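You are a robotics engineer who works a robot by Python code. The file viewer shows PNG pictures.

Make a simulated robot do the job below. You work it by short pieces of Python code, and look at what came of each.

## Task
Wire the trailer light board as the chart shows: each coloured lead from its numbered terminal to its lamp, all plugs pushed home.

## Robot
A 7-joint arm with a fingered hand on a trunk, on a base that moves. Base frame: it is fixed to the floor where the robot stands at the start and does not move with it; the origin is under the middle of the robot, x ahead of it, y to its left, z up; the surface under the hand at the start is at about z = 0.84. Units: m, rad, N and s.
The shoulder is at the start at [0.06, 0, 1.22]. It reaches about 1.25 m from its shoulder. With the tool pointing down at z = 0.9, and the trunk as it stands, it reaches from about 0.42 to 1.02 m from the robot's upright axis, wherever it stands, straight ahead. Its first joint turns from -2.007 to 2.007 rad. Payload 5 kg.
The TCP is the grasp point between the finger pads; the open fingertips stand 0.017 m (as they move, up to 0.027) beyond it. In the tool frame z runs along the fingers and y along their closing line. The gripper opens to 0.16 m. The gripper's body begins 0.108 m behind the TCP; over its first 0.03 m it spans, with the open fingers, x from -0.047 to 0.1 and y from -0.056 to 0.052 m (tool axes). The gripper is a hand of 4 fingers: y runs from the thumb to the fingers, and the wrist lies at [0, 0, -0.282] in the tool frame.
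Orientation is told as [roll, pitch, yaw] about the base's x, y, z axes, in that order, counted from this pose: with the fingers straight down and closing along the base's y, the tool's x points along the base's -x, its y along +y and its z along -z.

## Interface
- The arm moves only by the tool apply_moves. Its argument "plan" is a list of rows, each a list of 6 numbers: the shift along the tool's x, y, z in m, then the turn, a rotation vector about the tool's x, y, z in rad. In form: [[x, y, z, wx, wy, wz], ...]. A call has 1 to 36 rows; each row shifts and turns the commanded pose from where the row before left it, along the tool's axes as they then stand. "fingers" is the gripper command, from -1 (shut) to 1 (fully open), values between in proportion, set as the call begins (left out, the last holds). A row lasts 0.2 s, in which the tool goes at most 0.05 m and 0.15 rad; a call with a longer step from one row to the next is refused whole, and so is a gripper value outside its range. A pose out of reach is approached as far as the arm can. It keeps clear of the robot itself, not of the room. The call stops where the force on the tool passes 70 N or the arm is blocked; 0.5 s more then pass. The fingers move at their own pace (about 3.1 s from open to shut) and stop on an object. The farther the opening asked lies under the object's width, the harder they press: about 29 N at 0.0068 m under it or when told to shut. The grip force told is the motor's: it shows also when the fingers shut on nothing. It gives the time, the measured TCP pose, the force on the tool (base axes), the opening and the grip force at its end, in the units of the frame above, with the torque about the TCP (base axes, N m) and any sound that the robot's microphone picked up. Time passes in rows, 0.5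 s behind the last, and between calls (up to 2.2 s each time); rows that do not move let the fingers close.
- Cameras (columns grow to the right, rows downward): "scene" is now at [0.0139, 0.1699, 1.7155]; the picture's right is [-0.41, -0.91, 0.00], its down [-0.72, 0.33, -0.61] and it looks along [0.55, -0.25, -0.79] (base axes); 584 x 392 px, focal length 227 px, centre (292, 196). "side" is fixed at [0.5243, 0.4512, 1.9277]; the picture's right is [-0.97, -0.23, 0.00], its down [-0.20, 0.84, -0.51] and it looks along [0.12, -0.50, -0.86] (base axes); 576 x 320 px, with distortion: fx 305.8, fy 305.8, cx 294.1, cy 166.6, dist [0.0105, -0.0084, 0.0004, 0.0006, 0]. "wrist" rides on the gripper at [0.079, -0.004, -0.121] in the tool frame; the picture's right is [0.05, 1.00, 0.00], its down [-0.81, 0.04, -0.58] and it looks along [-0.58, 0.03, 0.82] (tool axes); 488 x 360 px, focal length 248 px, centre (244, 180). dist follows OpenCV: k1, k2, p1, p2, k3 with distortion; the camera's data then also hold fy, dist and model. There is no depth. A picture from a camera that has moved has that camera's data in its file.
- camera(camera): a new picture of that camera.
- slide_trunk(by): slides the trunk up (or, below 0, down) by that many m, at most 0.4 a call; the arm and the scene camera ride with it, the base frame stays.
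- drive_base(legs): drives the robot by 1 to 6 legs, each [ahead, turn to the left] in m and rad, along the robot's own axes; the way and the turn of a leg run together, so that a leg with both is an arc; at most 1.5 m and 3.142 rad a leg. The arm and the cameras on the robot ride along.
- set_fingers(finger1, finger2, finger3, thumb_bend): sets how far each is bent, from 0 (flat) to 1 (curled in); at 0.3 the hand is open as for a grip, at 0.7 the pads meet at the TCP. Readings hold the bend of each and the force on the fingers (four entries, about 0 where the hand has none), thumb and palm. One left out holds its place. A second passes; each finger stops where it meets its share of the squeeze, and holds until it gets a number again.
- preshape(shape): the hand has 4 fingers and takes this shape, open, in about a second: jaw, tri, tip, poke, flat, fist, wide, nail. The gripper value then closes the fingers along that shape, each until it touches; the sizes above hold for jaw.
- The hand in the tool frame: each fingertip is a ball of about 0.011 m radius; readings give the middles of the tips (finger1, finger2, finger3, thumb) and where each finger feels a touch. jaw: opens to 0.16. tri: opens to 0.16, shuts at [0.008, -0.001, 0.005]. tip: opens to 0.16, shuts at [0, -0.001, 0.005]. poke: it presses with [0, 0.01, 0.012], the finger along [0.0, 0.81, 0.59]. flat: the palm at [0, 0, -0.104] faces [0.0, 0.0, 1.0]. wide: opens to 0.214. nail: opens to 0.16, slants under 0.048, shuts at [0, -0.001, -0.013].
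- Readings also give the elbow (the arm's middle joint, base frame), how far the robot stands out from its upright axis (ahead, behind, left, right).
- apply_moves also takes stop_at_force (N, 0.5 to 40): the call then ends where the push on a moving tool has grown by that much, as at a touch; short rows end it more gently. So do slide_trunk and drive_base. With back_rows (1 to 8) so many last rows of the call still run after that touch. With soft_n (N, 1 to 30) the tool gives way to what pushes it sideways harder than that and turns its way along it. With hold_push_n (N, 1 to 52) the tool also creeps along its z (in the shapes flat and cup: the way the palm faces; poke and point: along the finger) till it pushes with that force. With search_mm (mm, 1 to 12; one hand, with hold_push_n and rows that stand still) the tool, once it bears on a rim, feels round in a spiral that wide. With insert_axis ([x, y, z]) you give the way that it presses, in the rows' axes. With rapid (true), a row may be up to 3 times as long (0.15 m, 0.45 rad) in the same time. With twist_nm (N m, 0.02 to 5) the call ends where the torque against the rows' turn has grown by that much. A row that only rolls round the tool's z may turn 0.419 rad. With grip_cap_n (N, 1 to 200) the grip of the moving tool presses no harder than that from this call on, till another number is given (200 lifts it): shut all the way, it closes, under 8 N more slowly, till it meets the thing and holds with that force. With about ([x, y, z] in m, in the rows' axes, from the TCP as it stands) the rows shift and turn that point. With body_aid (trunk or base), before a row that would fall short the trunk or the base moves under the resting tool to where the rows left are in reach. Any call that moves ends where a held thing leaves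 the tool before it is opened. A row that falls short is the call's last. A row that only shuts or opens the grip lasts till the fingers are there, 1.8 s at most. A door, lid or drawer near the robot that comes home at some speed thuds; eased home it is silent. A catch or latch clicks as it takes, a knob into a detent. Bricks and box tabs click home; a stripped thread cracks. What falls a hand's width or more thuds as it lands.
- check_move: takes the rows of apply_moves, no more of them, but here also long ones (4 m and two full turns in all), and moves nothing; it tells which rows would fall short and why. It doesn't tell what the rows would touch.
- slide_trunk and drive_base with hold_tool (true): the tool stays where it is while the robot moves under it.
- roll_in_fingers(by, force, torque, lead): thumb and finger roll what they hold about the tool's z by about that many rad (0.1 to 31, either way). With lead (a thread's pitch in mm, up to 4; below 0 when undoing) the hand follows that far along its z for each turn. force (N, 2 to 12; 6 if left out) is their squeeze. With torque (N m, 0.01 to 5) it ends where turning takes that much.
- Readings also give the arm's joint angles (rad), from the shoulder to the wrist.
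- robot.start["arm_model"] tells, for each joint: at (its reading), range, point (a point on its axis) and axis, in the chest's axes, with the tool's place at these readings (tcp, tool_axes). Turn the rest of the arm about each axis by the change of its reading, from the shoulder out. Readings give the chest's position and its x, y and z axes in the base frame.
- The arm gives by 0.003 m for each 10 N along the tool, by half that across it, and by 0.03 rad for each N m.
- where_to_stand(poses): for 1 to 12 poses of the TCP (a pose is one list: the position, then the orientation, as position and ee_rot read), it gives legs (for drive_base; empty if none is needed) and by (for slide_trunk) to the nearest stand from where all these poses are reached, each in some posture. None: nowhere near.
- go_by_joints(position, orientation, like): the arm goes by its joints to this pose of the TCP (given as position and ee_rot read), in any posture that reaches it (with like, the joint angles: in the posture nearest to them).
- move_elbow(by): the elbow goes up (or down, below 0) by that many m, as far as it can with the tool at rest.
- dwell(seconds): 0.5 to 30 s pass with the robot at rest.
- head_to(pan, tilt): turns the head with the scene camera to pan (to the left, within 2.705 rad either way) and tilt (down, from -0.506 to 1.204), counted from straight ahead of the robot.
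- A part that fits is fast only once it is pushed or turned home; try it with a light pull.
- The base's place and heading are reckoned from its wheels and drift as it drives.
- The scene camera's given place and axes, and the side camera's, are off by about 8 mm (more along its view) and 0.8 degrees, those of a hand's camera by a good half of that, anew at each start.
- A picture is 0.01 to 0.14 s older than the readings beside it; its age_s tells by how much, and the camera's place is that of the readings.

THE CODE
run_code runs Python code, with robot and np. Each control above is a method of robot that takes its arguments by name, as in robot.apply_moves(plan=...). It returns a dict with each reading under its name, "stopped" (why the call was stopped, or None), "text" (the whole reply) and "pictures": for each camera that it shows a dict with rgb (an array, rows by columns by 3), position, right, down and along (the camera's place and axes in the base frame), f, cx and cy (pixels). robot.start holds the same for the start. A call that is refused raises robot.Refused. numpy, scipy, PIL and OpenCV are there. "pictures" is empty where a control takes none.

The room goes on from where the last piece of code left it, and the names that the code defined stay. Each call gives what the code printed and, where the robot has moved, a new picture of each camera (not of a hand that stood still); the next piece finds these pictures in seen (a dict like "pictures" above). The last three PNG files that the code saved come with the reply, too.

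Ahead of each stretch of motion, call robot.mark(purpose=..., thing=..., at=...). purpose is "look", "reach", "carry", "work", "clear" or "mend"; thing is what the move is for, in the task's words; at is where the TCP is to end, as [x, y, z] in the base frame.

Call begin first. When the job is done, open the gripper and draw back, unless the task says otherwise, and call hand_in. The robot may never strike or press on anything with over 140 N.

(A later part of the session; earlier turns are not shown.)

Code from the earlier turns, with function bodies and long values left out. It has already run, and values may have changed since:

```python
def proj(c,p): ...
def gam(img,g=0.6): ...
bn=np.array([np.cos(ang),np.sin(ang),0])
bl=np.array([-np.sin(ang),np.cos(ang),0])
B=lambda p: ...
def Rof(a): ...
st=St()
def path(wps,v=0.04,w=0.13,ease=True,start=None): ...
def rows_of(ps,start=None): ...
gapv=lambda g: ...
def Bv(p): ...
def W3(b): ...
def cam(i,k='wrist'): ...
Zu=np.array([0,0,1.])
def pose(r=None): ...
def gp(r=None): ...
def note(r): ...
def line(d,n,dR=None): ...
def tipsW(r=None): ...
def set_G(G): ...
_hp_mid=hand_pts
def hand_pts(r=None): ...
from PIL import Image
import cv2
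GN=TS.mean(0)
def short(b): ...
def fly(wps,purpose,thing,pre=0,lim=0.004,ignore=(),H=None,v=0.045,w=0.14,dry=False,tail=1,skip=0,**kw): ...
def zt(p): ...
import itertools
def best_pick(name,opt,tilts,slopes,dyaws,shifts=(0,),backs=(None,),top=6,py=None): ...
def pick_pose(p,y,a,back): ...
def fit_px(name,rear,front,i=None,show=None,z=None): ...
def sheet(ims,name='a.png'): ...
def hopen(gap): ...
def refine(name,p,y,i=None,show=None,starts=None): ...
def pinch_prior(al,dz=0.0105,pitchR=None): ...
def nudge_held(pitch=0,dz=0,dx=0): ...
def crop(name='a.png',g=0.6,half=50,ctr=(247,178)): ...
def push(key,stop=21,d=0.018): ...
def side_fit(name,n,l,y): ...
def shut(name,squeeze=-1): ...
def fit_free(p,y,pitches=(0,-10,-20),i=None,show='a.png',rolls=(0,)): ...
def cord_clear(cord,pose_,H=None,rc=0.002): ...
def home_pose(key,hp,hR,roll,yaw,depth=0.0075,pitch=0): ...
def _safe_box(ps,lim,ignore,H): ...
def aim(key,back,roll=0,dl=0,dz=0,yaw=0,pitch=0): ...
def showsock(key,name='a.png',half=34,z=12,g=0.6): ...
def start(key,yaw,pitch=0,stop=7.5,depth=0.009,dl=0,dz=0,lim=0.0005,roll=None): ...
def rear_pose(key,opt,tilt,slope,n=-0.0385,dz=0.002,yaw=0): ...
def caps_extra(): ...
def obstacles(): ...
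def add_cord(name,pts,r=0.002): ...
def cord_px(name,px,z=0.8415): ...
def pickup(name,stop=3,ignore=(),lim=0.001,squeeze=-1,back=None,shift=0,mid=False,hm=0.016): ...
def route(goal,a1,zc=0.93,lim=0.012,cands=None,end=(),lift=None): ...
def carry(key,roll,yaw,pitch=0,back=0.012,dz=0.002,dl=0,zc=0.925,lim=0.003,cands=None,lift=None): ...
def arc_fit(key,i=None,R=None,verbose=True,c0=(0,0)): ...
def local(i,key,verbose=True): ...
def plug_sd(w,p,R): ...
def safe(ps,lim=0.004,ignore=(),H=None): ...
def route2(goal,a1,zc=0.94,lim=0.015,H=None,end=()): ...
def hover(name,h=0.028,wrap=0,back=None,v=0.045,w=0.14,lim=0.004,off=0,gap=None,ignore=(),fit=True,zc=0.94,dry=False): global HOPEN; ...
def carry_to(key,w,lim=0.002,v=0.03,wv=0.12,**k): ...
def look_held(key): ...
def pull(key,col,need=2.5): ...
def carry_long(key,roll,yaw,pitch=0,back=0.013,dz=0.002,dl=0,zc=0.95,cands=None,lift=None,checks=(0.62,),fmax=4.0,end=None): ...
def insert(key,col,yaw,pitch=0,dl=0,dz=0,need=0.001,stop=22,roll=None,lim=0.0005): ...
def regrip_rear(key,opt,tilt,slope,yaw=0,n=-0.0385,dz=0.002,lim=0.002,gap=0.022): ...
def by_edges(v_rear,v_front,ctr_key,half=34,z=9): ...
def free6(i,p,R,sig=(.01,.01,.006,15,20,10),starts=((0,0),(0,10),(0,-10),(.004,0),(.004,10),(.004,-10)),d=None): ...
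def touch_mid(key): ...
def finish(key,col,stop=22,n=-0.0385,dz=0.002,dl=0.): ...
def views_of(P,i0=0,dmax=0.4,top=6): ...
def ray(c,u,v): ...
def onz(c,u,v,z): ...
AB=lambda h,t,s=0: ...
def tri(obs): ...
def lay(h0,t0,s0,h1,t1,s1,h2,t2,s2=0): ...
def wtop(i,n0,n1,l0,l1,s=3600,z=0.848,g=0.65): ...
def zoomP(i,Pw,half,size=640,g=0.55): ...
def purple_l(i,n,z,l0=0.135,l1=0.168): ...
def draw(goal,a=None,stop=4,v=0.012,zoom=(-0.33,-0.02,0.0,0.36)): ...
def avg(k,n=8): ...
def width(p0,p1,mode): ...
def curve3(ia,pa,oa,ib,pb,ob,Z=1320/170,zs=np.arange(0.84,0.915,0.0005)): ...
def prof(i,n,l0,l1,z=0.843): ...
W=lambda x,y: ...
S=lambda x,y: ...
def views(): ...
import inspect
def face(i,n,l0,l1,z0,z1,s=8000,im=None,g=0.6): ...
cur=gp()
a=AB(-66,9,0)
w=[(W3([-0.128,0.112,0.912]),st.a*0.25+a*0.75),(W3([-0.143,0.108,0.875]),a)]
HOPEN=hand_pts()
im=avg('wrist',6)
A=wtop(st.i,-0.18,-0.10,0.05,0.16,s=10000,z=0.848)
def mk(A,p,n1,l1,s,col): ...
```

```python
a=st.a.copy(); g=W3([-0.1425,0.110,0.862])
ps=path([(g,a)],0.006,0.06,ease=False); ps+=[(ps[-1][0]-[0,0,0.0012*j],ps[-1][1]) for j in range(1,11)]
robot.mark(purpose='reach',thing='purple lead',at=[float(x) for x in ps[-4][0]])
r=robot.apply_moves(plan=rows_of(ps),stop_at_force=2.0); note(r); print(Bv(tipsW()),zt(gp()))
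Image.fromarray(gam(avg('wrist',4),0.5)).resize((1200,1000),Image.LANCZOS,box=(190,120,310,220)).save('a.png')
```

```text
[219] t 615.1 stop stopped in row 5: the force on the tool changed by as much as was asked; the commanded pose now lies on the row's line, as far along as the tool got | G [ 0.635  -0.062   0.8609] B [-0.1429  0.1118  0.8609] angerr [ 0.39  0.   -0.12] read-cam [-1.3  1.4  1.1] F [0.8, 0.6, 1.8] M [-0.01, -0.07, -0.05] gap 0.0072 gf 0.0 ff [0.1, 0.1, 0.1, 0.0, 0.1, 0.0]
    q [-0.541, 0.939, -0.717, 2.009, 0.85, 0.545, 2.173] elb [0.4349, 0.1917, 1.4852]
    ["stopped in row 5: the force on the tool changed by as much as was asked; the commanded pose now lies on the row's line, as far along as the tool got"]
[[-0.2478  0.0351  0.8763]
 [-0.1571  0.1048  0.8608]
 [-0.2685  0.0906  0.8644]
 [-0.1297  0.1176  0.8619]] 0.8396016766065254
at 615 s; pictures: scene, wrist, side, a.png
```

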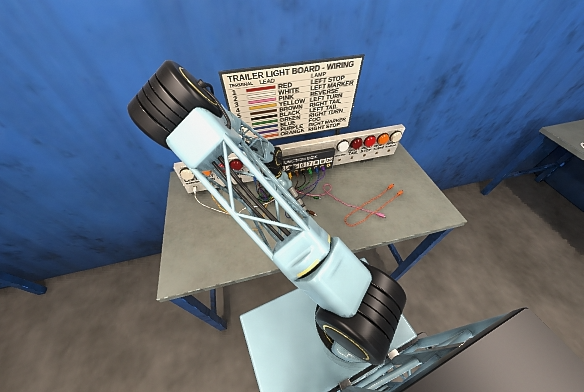

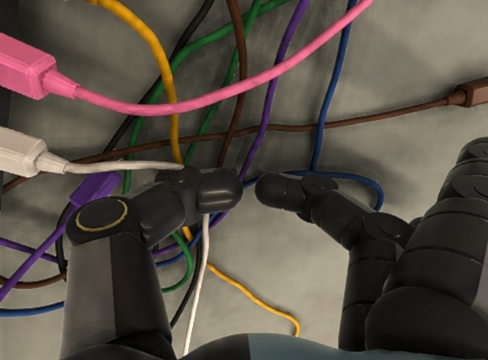

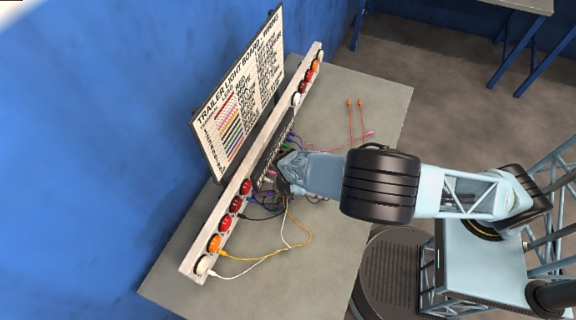

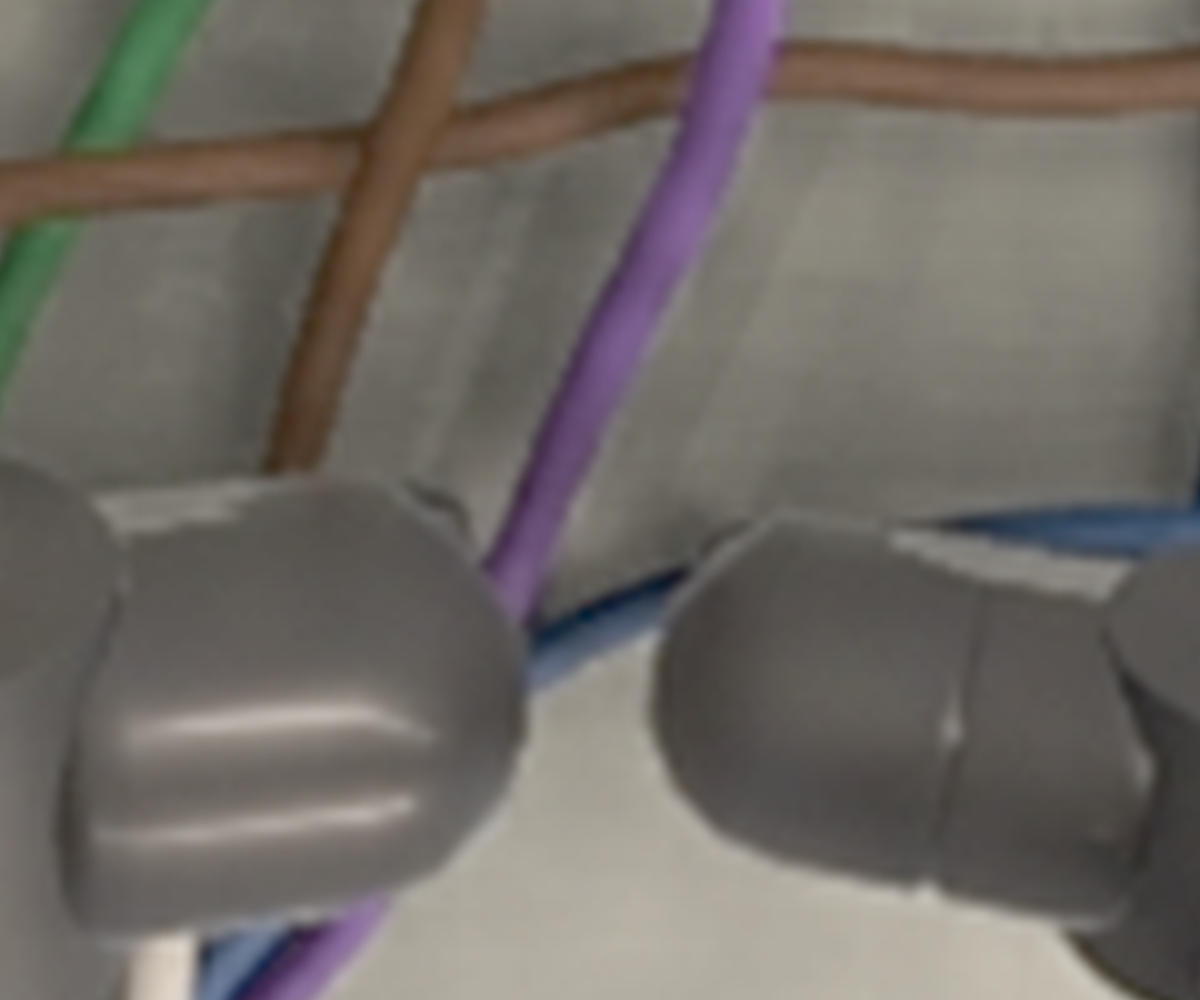

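```python
r=robot.apply_moves(plan=line(-Zu*0.0062+bn*0.0006,5)+[[0.]*6],stop_at_force=3.5); note(r); print(Bv(tipsW()),zt(gp()))
Image.fromarray(gam(avg('wrist',4),0.5)).resize((1200,1000),Image.LANCZOS,box=(190,120,310,220)).save('a.png')
```

```text
[220] t 616.8 stop None | G [ 0.6366 -0.0627  0.8567] B [-0.1412  0.1114  0.8567] angerr [ 0.39 -0.12 -0.09] read-cam [-1.9  0.9  0.8] F [1.1, -0.1, 4.7] M [0.04, -0.15, -0.03] gap 0.0076 gf 0.0 ff [0.0, 0.1, 0.2, 0.0, 0.0, 0.1]
    q [-0.532, 0.946, -0.709, 2.005, 0.857, 0.536, 2.166] elb [0.4417, 0.1922, 1.4819]
[[-0.2461  0.0346  0.8718]
 [-0.1554  0.1044  0.8566]
 [-0.2667  0.0901  0.8598]
 [-0.1278  0.117   0.8571]] 0.8396146641854128
at 617 s; pictures: scene, wrist, side, a.png
```

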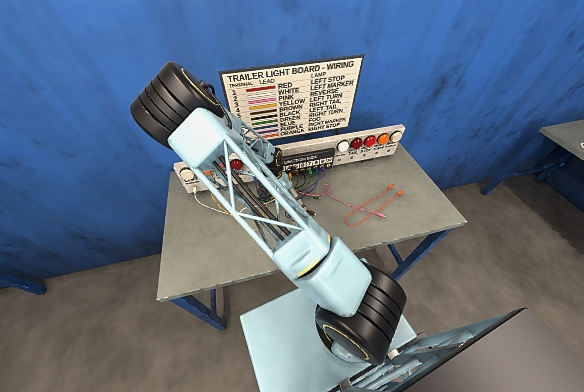

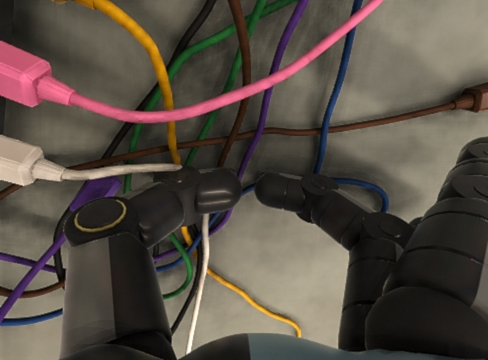

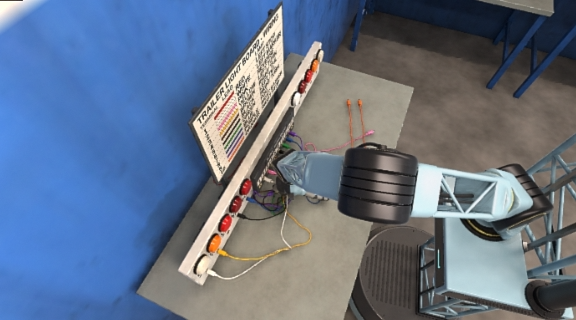

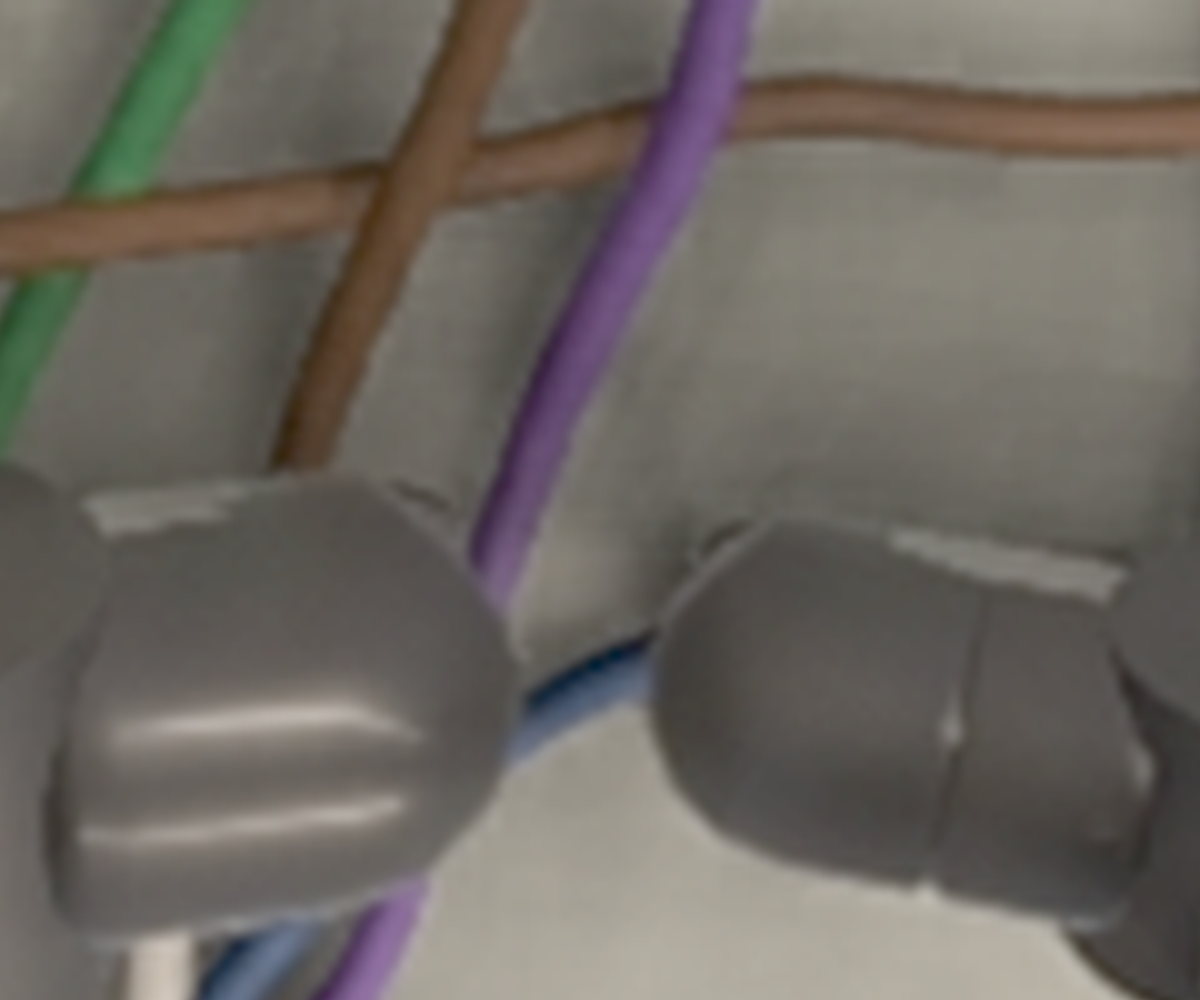

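```python
print(st.r['bend'],st.r['fingertips'])
for j,r in enumerate(st.log):
    if j>=178: print(j,r['t'],r['bend'],r['finger_gap'],r['grasp_force'],r['fingertips'][0],r['fingertips'][1],r['fingertips'][3])
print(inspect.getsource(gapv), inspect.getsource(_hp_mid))
```

```text
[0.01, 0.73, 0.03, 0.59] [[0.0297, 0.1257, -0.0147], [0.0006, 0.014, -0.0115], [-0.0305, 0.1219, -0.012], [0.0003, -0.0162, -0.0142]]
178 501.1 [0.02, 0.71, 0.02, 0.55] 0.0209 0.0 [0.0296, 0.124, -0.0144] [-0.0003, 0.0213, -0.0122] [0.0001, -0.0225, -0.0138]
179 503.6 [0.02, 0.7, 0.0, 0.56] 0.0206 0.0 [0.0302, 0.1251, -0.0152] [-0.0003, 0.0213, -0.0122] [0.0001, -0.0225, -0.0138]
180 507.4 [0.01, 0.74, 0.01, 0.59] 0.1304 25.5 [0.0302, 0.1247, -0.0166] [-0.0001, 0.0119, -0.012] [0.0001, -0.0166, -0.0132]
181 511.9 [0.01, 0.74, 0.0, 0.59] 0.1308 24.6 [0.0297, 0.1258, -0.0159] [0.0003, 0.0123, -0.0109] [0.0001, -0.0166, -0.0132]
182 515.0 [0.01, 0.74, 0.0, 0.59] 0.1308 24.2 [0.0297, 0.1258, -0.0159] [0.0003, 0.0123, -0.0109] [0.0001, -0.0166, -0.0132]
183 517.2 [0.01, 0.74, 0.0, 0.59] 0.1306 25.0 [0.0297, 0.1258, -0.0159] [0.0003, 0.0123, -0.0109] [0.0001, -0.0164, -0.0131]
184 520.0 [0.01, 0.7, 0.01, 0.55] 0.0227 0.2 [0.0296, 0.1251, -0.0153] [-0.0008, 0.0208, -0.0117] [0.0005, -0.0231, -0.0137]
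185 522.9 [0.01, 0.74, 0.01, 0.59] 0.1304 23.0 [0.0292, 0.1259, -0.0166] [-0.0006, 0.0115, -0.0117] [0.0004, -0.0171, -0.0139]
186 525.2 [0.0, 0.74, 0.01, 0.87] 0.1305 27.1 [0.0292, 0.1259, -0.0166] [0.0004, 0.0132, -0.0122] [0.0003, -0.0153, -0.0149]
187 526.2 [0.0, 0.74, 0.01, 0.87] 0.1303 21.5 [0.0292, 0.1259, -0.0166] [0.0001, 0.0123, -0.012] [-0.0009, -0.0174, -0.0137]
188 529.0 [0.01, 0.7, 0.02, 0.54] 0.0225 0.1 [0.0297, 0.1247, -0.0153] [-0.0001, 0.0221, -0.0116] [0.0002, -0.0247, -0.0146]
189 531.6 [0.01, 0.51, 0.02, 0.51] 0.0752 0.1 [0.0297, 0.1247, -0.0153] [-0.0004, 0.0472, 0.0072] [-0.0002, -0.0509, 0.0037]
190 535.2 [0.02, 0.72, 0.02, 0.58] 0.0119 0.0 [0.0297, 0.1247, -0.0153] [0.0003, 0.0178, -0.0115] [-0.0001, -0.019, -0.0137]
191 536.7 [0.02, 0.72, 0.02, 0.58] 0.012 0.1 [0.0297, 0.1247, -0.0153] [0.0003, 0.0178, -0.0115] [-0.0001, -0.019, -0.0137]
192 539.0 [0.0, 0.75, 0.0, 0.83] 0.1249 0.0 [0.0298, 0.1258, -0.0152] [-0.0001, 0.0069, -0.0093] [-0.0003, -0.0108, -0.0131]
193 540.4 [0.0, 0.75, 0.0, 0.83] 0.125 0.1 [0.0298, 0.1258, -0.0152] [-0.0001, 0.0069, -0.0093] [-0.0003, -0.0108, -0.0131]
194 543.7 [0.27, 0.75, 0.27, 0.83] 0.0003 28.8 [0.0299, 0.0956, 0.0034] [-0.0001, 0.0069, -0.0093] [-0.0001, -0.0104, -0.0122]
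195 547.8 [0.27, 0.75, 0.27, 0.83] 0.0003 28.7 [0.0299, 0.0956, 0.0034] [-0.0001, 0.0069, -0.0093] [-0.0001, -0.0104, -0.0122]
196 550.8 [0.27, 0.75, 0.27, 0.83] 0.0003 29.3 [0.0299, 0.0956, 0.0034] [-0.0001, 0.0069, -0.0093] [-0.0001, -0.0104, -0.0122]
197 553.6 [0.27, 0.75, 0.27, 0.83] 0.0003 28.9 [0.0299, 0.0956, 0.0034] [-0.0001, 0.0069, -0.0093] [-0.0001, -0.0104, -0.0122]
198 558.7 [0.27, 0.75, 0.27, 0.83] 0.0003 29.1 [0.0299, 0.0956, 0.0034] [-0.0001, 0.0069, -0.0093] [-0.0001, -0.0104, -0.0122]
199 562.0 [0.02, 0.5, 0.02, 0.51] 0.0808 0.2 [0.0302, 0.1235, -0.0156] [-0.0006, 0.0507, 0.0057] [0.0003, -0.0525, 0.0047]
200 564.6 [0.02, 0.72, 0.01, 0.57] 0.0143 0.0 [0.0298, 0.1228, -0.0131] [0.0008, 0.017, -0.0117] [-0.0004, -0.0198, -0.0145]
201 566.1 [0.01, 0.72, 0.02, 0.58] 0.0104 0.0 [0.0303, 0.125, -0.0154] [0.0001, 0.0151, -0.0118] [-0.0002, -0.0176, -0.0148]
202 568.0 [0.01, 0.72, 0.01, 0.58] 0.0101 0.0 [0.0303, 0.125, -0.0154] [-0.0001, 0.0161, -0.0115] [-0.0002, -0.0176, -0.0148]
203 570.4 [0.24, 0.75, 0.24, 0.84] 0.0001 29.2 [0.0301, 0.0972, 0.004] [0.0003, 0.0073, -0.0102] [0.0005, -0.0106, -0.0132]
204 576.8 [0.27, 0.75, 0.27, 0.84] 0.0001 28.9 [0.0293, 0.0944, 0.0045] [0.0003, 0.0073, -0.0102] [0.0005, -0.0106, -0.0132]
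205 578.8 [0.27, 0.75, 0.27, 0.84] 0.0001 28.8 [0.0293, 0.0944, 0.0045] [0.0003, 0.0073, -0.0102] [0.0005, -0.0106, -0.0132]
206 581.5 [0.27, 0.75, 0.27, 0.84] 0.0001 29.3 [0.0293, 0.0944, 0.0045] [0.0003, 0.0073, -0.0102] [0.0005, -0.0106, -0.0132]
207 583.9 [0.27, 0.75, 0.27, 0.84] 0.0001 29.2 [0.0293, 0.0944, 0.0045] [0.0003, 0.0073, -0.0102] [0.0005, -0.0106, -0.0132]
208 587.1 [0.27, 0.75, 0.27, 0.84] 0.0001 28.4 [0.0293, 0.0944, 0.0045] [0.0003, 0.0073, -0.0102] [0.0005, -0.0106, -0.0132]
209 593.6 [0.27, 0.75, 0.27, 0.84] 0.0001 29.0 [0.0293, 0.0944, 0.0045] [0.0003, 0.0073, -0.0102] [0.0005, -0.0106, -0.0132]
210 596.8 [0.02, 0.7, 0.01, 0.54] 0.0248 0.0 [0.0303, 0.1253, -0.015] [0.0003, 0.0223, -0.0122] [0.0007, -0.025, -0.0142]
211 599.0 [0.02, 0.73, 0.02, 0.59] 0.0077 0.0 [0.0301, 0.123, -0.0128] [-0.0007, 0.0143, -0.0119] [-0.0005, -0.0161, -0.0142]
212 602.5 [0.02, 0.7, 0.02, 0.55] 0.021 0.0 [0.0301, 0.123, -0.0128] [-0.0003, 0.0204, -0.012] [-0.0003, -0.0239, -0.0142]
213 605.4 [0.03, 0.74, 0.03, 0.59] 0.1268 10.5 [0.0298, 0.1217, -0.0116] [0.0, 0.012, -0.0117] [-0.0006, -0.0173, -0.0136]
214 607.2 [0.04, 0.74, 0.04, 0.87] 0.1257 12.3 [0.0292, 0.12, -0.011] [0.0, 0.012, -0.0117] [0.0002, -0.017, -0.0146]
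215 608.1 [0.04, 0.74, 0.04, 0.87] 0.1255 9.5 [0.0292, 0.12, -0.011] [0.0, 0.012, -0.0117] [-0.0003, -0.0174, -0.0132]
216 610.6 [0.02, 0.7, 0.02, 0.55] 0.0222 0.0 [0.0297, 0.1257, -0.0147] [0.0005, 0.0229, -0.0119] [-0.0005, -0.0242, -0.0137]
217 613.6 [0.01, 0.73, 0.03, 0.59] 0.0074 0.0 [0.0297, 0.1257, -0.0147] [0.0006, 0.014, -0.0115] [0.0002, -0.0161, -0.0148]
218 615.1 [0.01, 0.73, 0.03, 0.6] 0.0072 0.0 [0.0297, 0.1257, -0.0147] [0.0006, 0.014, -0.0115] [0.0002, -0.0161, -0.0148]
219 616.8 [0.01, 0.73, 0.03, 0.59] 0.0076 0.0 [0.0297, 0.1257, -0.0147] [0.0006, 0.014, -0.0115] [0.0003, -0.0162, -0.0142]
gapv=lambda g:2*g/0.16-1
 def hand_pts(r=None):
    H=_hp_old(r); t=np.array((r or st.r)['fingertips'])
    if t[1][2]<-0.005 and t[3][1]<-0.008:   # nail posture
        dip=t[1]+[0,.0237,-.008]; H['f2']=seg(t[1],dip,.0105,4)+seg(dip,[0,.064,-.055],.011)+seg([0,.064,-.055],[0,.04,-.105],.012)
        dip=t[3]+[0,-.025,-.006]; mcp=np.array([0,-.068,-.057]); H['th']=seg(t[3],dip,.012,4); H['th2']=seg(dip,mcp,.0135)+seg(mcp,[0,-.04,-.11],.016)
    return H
at 617 s; pictures: none, as the robot has not moved
```

```python
g=gp(); a0=st.a.copy(); a1=AB(-66,4,0); a2=AB(-68,8,4)
P=lambda g,a:(g-Rof(a)@GN,Rof(a))
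ps=[P(g-Zu*0.0003,a0*0.6+a1*0.4),P(g-Zu*0.0005,a0*0.25+a1*0.75),P(g-Zu*0.0005,a1),P(g+Zu*0.001,a1)]
for j,(dz,dn,dl) in enumerate([(0.005,0,0),(0.011,-0.001,-0.001),(0.018,-0.003,-0.003),(0.025,-0.006,-0.006),(0.031,-0.009,-0.010),(0.035,-0.011,-0.014)]):
    f=(j+1)/6; ps.append(P(g+Zu*dz+bn*dn+bl*dl,a1*(1-f)+a2*f))
robot.mark(purpose='carry',thing='purple lead',at=[float(x) for x in ps[-1][0]])
r=robot.apply_moves(plan=rows_of(ps)+[[0.]*6],fingers=-1); st.a=a2; note(r)
Image.fromarray(gam(avg('wrist',4),0.5)).resize((1400,1100),Image.LANCZOS,box=(110,70,390,290)).save('a.png')
```

```text
[221] t 619.5 stop None | G [ 0.6212 -0.0732  0.8924] B [-0.1546  0.0984  0.8924] angerr [ 0.03  0.19 -0.12] read-cam [ 0.7  1.  -0.4] F [-0.1, 1.0, 0.2] M [-0.01, 0.01, -0.01] gap 0.0 gf 28.6 ff [0.0, 0.1, 0.0, 0.1, 0.0, 0.1]
    q [-0.572, 0.929, -0.796, 1.995, 0.761, 0.674, 2.25] elb [0.4264, 0.1996, 1.4911]
at 623 s; pictures: scene, wrist, side, a.png
```

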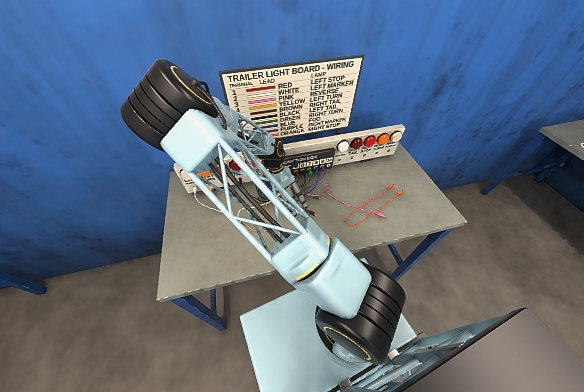

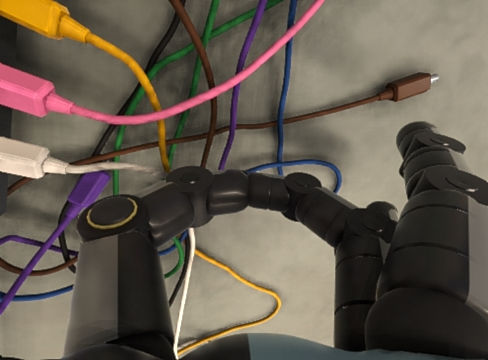

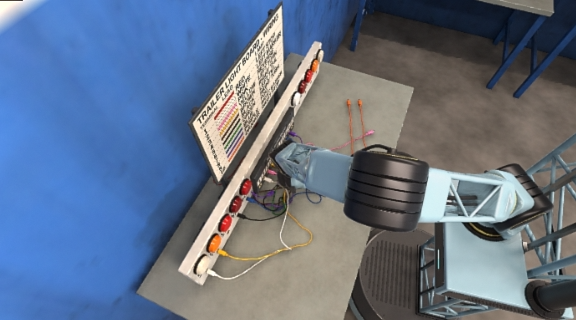

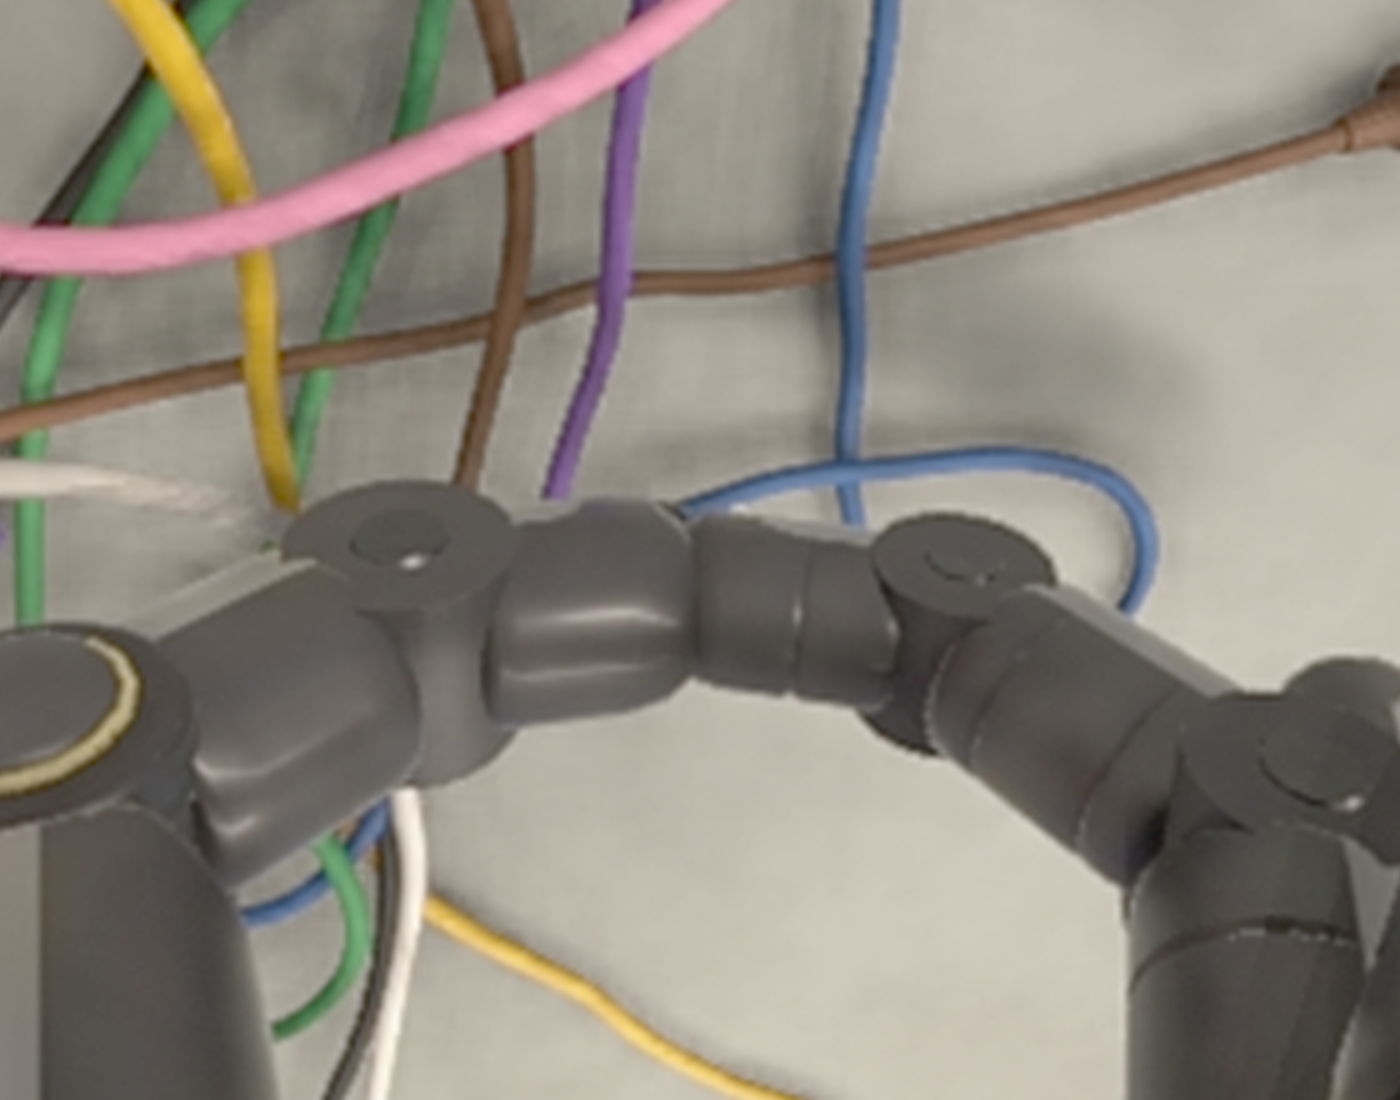

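```python
ims=[]
for i,k in ((209,'wrist'),(210,'scene'),(211,'side')):
    c=cam(i,k); print(i,k,B(np.array(c['position'])))
def anytop(c,n0,n1,l0,l1,s,z,g=0.7,rgb=None):
    L,N=np.meshgrid(np.arange(l1,l0,-1/s),np.arange(n1,n0,-1/s)); Pw=W3([0,0,z])+N[...,None]*bn+L[...,None]*bl
    uv=proj(c,Pw.reshape(-1,3)).reshape(*N.shape,2).astype(np.float32)
    im=cv2.remap(gam(c['rgb'] if rgb is None else rgb,g),uv[...,0],uv[...,1],cv2.INTER_CUBIC)
    for ll in np.arange(np.ceil(l0*50)/50,l1,0.02):
        for nn in np.arange(np.ceil(n0*50)/50,n1,0.02): cv2.circle(im,(int((l1-ll)*s),int((n1-nn)*s)),1,(255,255,0),-1)
        cv2.putText(im,f'{ll:.2f}',(int((l1-ll)*s)-18,im.shape[0]-4),0,0.4,(255,255,0),1)
    for nn in np.arange(np.ceil(n0*50)/50,n1,0.02): cv2.putText(im,f'{nn:.2f}',(2,int((n1-nn)*s)+4),0,0.4,(255,255,0),1)
    return im
sc=np.mean([cam(i,'scene')['rgb'] for i in (209,210,211)],0).astype(np.uint8)
box=(-0.2,0.04,-0.2,0.1,2500,0.843)
A=anytop(cam(210,'scene'),*box,rgb=sc); Bq=anytop(cam(211,'side'),*box); C=anytop(cam(209),*box); D=anytop(cam(205),*box)
Image.fromarray(np.vstack([np.hstack([A,Bq]),np.hstack([C,D])])).save('a.png'); print(B(np.array(cam(205)['position'])))
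```

```text
209 wrist [0.003  0.1995 1.1647]
210 scene [-0.7839  0.2278  1.7025]
211 side [-0.3405  0.5972  1.9273]
[-0.1134  0.2237  1.1822]
at 623 s; pictures: a.png
```

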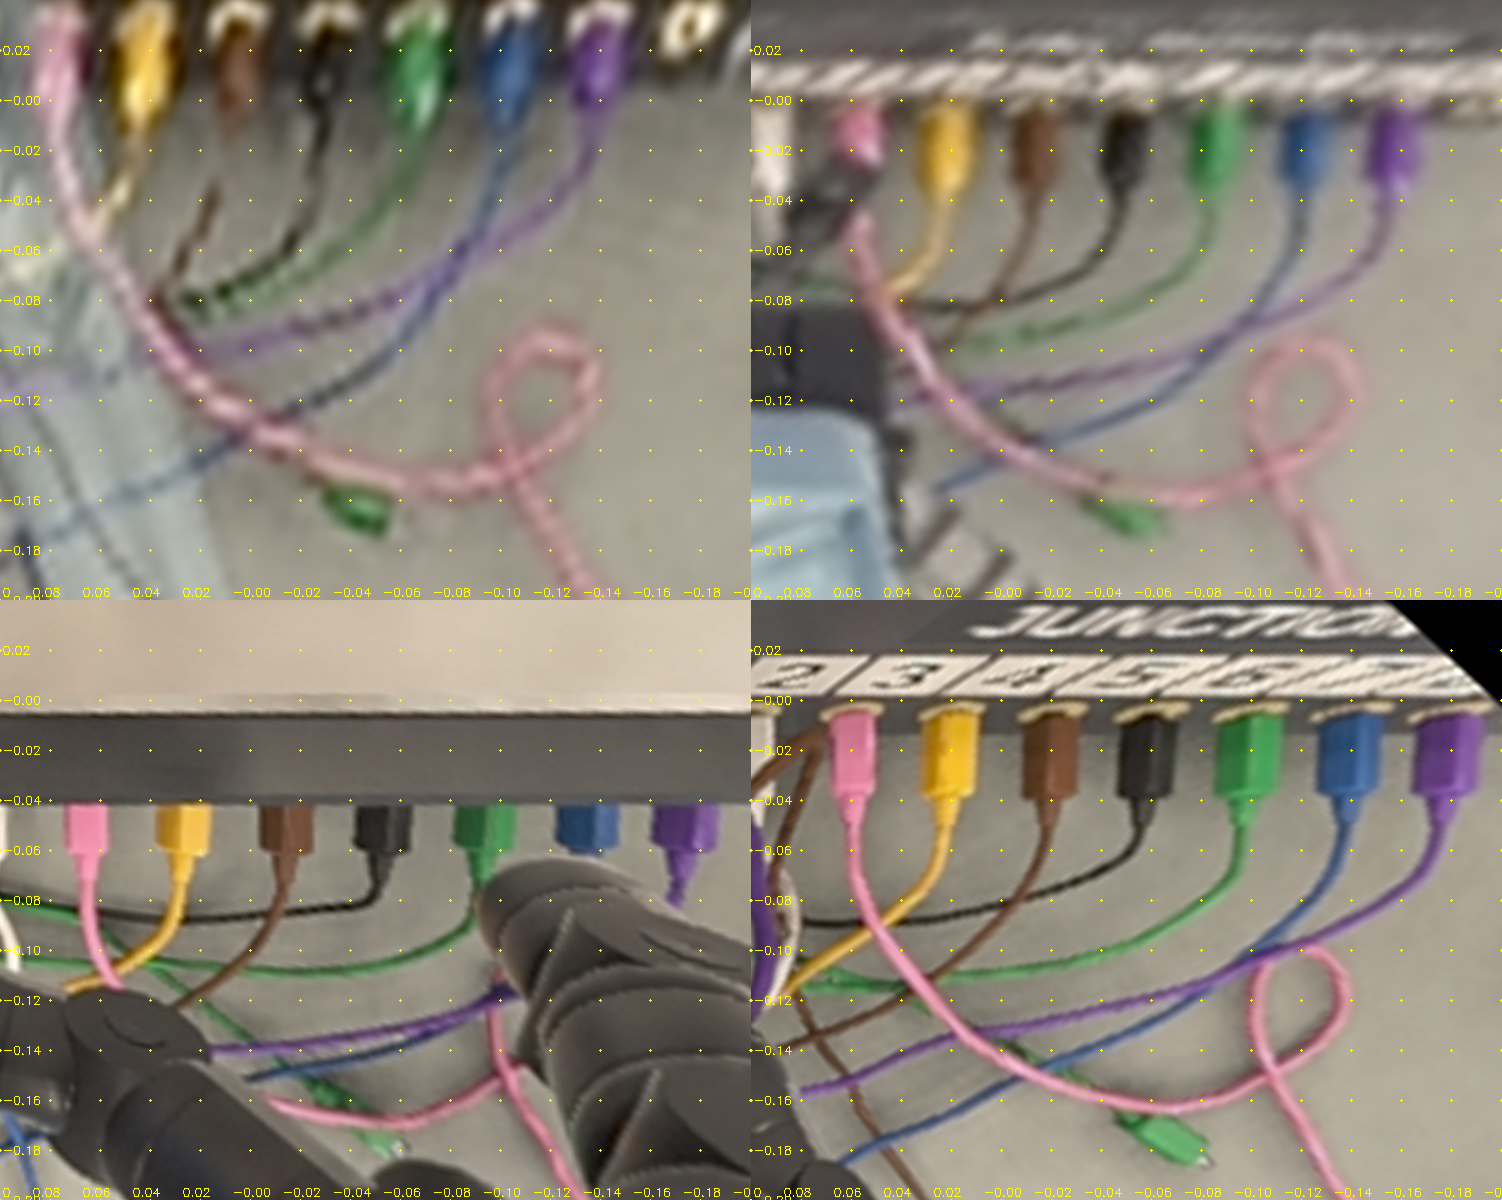

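```python
def colmask(rgb,col):
    h=cv2.cvtColor(rgb,cv2.COLOR_RGB2HSV).astype(float); H,S,V=h[...,0]*2,h[...,1]/255,h[...,2]/255
    rng={'purple':(258,300,0.35),'brown':(8,30,0.42),'blue':(200,235,0.4),'green':(105,160,0.4),'pink':(320,355,0.25),'yellow':(35,52,0.7)}[col]
    return ((H>=rng[0])&(H<=rng[1])&(S>=rng[2])&(V>0.08)).astype(np.float32)
def sweep(views,col,l,n0,n1,z0=0.84,z1=0.90):
    N,Z=np.meshgrid(np.arange(n0,n1,0.0005),np.arange(z0,z1,0.0005)); Pw=W3([0,l,0])+N[...,None]*bn+Z[...,None]*Zu; acc=[]
    for i in views:
        c=cam(i); m=cv2.GaussianBlur(colmask(c['rgb'],col),(0,0),1.5); uv=proj(c,Pw.reshape(-1,3)).reshape(*N.shape,2).astype(np.float32)
        acc.append(cv2.remap(m,uv[...,0],uv[...,1],cv2.INTER_LINEAR))
    s=np.sum(acc,0); w=np.clip(s-s.max()*0.93,0,None)
    return round((N*w).sum()/w.sum(),4),round((Z*w).sum()/w.sum(),4),round(float(np.sqrt((w*(Z-(Z*w).sum()/w.sum())**2).sum()/w.sum())),4),round(float(s.max()),1)
for i in (209,210,211,212,213,216,218,221): print(i,B(np.array(cam(i)['position'])))
for col,n0,n1 in (('purple',-0.17,-0.10),('brown',-0.15,-0.09),('blue',-0.2,-0.11),('pink',-0.17,-0.07)):
    print(col)
    for l in (0.0,0.02,0.04,0.06,0.08,0.10,0.12,0.135):
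        print('  ',l,sweep((209,210,211,212,213,216,218),col,l,n0,n1))
```

```text
209 [0.003  0.1995 1.1647]
210 [-0.0246  0.2844  1.0537]
211 [-0.1106  0.1939  1.0926]
212 [-0.1035  0.0535  1.0185]
213 [-0.0615  0.1947  1.0269]
216 [-0.0613  0.193   1.0266]
218 [-0.1019  0.0505  1.0079]
221 [-0.1061  0.0397  1.0198]
purple
   0.0 (np.float64(-0.1331), np.float64(0.8515), 0.0046, 2.0)
   0.02 (np.float64(-0.1244), np.float64(0.8727), 0.0024, 4.0)
   0.04 (np.float64(-0.1233), np.float64(0.8785), 0.0011, 3.3)
   0.06 (np.float64(-0.1303), np.float64(0.8667), 0.0012, 3.9)
   0.08 (np.float64(-0.1363), np.float64(0.8651), 0.0012, 4.5)
   0.1 (np.float64(-0.1365), np.float64(0.8679), 0.0017, 4.0)
   0.12 (np.float64(-0.1391), np.float64(0.8666), 0.0016, 2.3)
   0.135 (np.float64(-0.1247), np.float64(0.8966), 0.0022, 1.7)
brown
   0.0 (np.float64(-0.1173), np.float64(0.8415), 0.0012, 1.6)
   0.02 (np.float64(-0.1139), np.float64(0.858), 0.0017, 1.7)
   0.04 (np.float64(-0.1068), np.float64(0.8784), 0.0009, 3.7)
   0.06 (np.float64(-0.1201), np.float64(0.8727), 0.001, 3.8)
   0.08 (np.float64(-0.1355), np.float64(0.8405), 0.0019, 4.4)
   0.1 (np.float64(-0.1235), np.float64(0.8698), 0.0101, 4.0)
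   0.12 (np.float64(-0.0909), np.float64(0.8725), 0.0013, 2.7)
   0.135 (np.float64(-0.1319), np.float64(0.8604), 0.0084, 1.9)
blue
   0.0 (np.float64(-0.1456), np.float64(0.8553), 0.0004, 2.8)
   0.02 (np.float64(-0.1545), np.float64(0.8514), 0.0017, 3.1)
   0.04 (np.float64(-0.1623), np.float64(0.8487), 0.0014, 3.2)
   0.06 (np.float64(-0.171), np.float64(0.8433), 0.0013, 3.8)
   0.08 (np.float64(-0.1771), np.float64(0.8493), 0.0113, 2.0)
   0.1 (np.float64(-0.1666), np.float64(0.8452), 0.001, 3.1)
   0.12 (np.float64(-0.146), np.float64(0.8623), 0.0012, 2.3)
   0.135 (np.float64(-0.1271), np.float64(0.8998), 0.0003, 2.4)
pink
   0.0 (np.float64(-0.1513), np.float64(0.8624), 0.0028, 4.5)
   0.02 (np.float64(-0.1415), np.float64(0.8681), 0.0019, 4.8)
   0.04 (np.float64(-0.1291), np.float64(0.8752), 0.0012, 4.8)
   0.06 (np.float64(-0.1112), np.float64(0.8851), 0.0013, 4.9)
   0.08 (np.float64(-0.0854), np.float64(0.8924), 0.0008, 4.4)
   0.1 (np.float64(-0.0705), np.float64(0.8402), 0.0002, 0.6)
   0.12 (np.float64(-0.1381), np.float64(0.8647), 0.0093, 0.2)
   0.135 (np.float64(-0.1243), np.float64(0.8947), 0.0005, 0.2)
at 623 s; pictures: none, as the robot has not moved
```

```python
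cur=avg('wrist',8); ims=[]
for i in (212,218,220,221):
    ims.append(anytop(cam(i),-0.18,-0.09,0.02,0.14,6000,0.866,g=0.55,rgb=cur if i==221 else None))
Image.fromarray(np.vstack([np.hstack(ims[:2]),np.hstack(ims[2:])])).save('a.png')
def widths(i,rgb=None,z=0.866):
    c=cam(i); rgb=(c['rgb'] if rgb is None else rgb); out=[]
    for l in (0.055,0.065,0.085,0.095):
        N=np.arange(-0.147,-0.126,0.0001); W=[]
        for dl in (-0.003,-0.0015,0,0.0015,0.003):
            uv=proj(c,W3([0,l+dl,z])+N[:,None]*bn).astype(np.float32); p=cv2.remap(rgb,uv[None,:,0],uv[None,:,1],cv2.INTER_LINEAR)[0].astype(float)
            s=(p[:,2]-p[:,1])/(p.sum(1)/3); s=np.clip(s+0.07,0,None); m=s>s.max()*0.5; W.append((m.sum()*0.1,N[m].mean()))
        out.append(tuple(np.round(np.mean(W,0),4)))
    print(i,[(float(a),float(b)) for a,b in out])
for i in (211,212,218,219,220): widths(i)
widths(221,cur)
```

```text
211 [(3.3, -0.1283), (3.2, -0.1311), (3.52, -0.1364), (3.86, -0.1367)]
212 [(3.24, -0.1293), (3.32, -0.1323), (3.0, -0.1367), (2.94, -0.1372)]
218 [(3.14, -0.1294), (3.48, -0.1322), (3.24, -0.136), (2.88, -0.1363)]
219 [(2.96, -0.1277), (3.22, -0.1304), (3.34, -0.1337), (3.0, -0.134)]
220 [(0.26, -0.1262), (2.24, -0.1272), (3.28, -0.1294), (2.74, -0.1299)]
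221 [(3.28, -0.1316), (3.54, -0.1349), (2.64, -0.1395), (2.84, -0.1402)]
at 629 s; pictures: a.png
```

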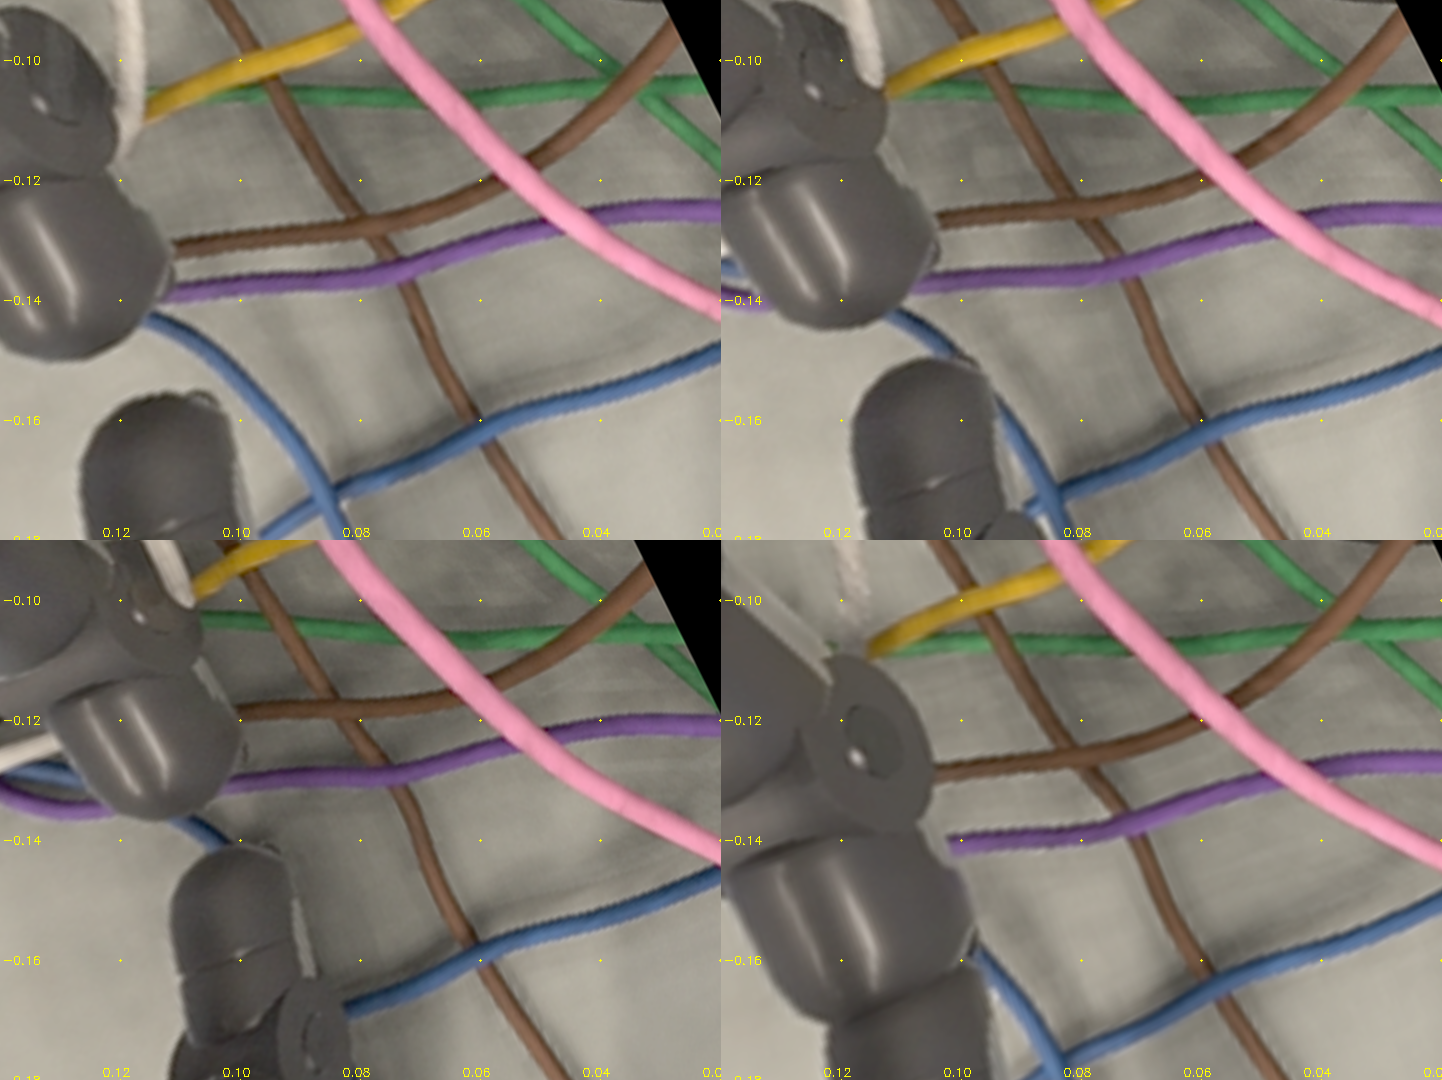

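```python
a=AB(-70,8,4); g=W3([-0.1405,0.086,0.867])
w=[(g+Zu*0.018,a),(g,a)]
fly(w,'mend','purple lead',pre=0,H=hopen(0.010),v=0.006,w=0.06,tail=2,fingers=gapv(0.010),lim=0.002)
print(Bv(tipsW()))
im=avg('wrist',4)
Image.fromarray(gam(im,0.5)).resize((1200,1000),Image.LANCZOS,box=(190,120,310,220)).save('a.png')
A=anytop(cam(st.i),-0.18,-0.10,0.03,0.14,10000,0.863,g=0.55,rgb=im)
for t in tipsW()[[1,3]]: mk(A,t,-0.10,0.14,10000,(0,255,255))
mk(A,gp(),-0.10,0.14,10000,(255,0,0)); Image.fromarray(A).save('b.png')
```

```text
rows 9 NOT MOVED {'th2-plug2': (-0.0037, 8)} every row is in reach
fingertips at the last pose, as now bent (base frame): [[0.54, -0.136, 0.868], [0.628, -0.089, 0.866], [0.529, -0.078, 0.86], [0.642, -0.087, 0.866]]
Traceback (most recent call last):
  File "code293", line 3, in <module>
    fly(w,'mend','purple lead',pre=0,H=hopen(0.010),v=0.006,w=0.06,tail=2,fingers=gapv(0.010),lim=0.002)
    ~~~^^^^^^^^^^^^^^^^^^^^^^^^^^^^^^^^^^^^^^^^^^^^^^^^^^^^^^^^^^^^^^^^^^^^^^^^^^^^^^^^^^^^^^^^^^^^^^^^^
  File "code97", line 9, in fly
    raise SystemExit
SystemExit
at 632 s; pictures: scene, wrist, side
```

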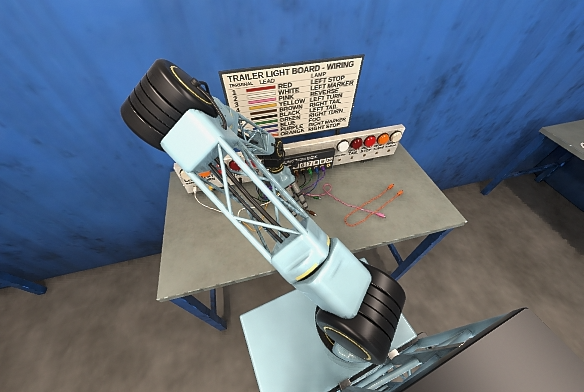

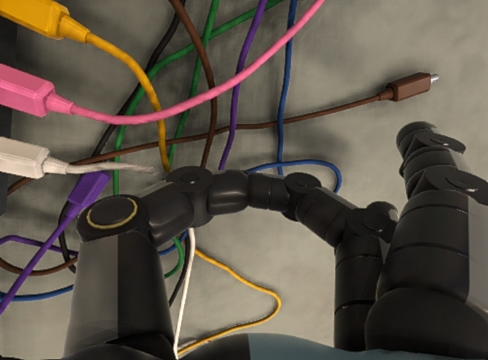

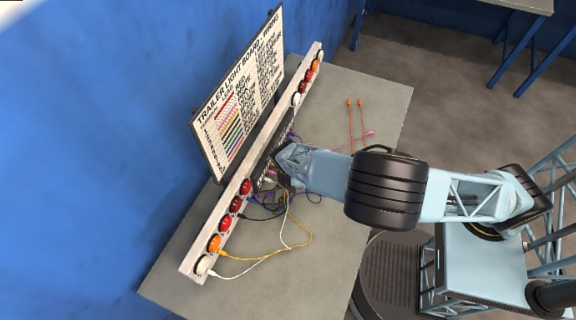

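```python
for hd,t,s,l in itertools.product((-70,-62,-55),(8,14),(4,0),(0.086,0.094)):
    a=AB(hd,t,s); g=W3([-0.1405,l,0.867]); print(hd,t,s,l,short(safe([(g-Rof(a)@GN,Rof(a))],0.015,H=hopen(0.010))))
```

```text
-70 8 4 0.086 {'th-table': 14.0, 'th2-table': 14.8, 'th2-plug3': 12.7, 'th2-plug2': -3.7}
-70 8 4 0.094 {'th-table': 14.0, 'th2-table': 14.8, 'th2-plug2': -3.4}
-70 8 0 0.086 {'th2-plug3': 14.4, 'th2-plug2': 0.5}
-70 8 0 0.094 {'th2-plug2': 0.5}
-70 14 4 0.086 {'th-table': 14.0, 'th2-table': 14.8, 'th2-plug2': -2.8}
-70 14 4 0.094 {'th-table': 14.0, 'th2-table': 14.8, 'th2-plug2': -1.2}
-70 14 0 0.086 {'th2-plug2': 1.1}
-70 14 0 0.094 {'th2-plug2': 2.2}
-62 8 4 0.086 {'th-table': 14.0, 'th2-table': 14.8, 'th2-plug2': 1.2}
-62 8 4 0.094 {'th-table': 14.0, 'th2-table': 14.8, 'th2-plug2': 4.1}
-62 8 0 0.086 {'th2-plug2': 4.7}
-62 8 0 0.094 {'th2-plug2': 6.9}
-62 14 4 0.086 {'th-table': 14.0, 'th2-table': 14.8, 'th2-plug2': 3.8}
-62 14 4 0.094 {'th-table': 14.0, 'th2-table': 14.8, 'th2-plug2': 7.3}
-62 14 0 0.086 {'th2-plug2': 6.8}
-62 14 0 0.094 {'th2-plug2': 9.8}
-55 8 4 0.086 {'th-table': 14.0, 'th2-table': 14.8, 'th2-plug2': 8.2}
-55 8 4 0.094 {'th-table': 14.0, 'th2-table': 14.8, 'th2-plug2': 12.1}
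-55 8 0 0.086 {'th2-plug2': 10.8}
-55 8 0 0.094 {'th2-plug2': 14.2}
-55 14 4 0.086 {'th-table': 14.0, 'th2-table': 14.8, 'th2-plug2': 11.5}
-55 14 4 0.094 {'th-table': 14.0, 'th2-table': 14.8}
-55 14 0 0.086 {'th2-plug2': 13.8}
-55 14 0 0.094 {}
at 632 s; pictures: none, as the robot has not moved
```

```python
a=AB(-62,11,2); g=W3([-0.1408,0.090,0.867])
w=[(g+Zu*0.018,a),(g,a)]
fly(w,'mend','purple lead',pre=0,H=hopen(0.010),v=0.006,w=0.06,tail=2,fingers=gapv(0.010),lim=0.002)
print(Bv(tipsW()))
im=avg('wrist',3)
Image.fromarray(gam(im,0.5)).resize((1200,1000),Image.LANCZOS,box=(190,120,310,220)).save('a.png')
A=anytop(cam(st.i),-0.18,-0.10,0.03,0.14,10000,0.863,g=0.55,rgb=im)
for t in tipsW()[[1,3]]: mk(A,t,-0.10,0.14,10000,(0,255,255))
mk(A,gp(),-0.10,0.14,10000,(255,0,0)); Image.fromarray(A).save('b.png')
```

```text
[222] t 636.3 stop None | G [ 0.6345 -0.0872  0.8657] B [-0.1391  0.0869  0.8657] angerr [-0.09 -0.03  0.17] read-cam [-0.6  3.1  0.4] F [-0.2, -0.7, 2.0] M [0.03, -0.08, 0.05] gap 0.0094 gf 0.1 ff [0.1, 0.0, 0.0, 0.0, 0.1, 0.0]
    q [-0.536, 0.949, -0.737, 2.002, 0.784, 0.531, 2.14] elb [0.4404, 0.1913, 1.4778]
    ['mean force: [-0.16, 0.12, 1.84]']
[[-0.2364  0.0039  0.8868]
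 [-0.1543  0.0801  0.8665]
 [-0.2626  0.0561  0.8741]
 [-0.1247  0.0944  0.8641]]
at 636 s; pictures: scene, wrist, side, a.png, b.png
```

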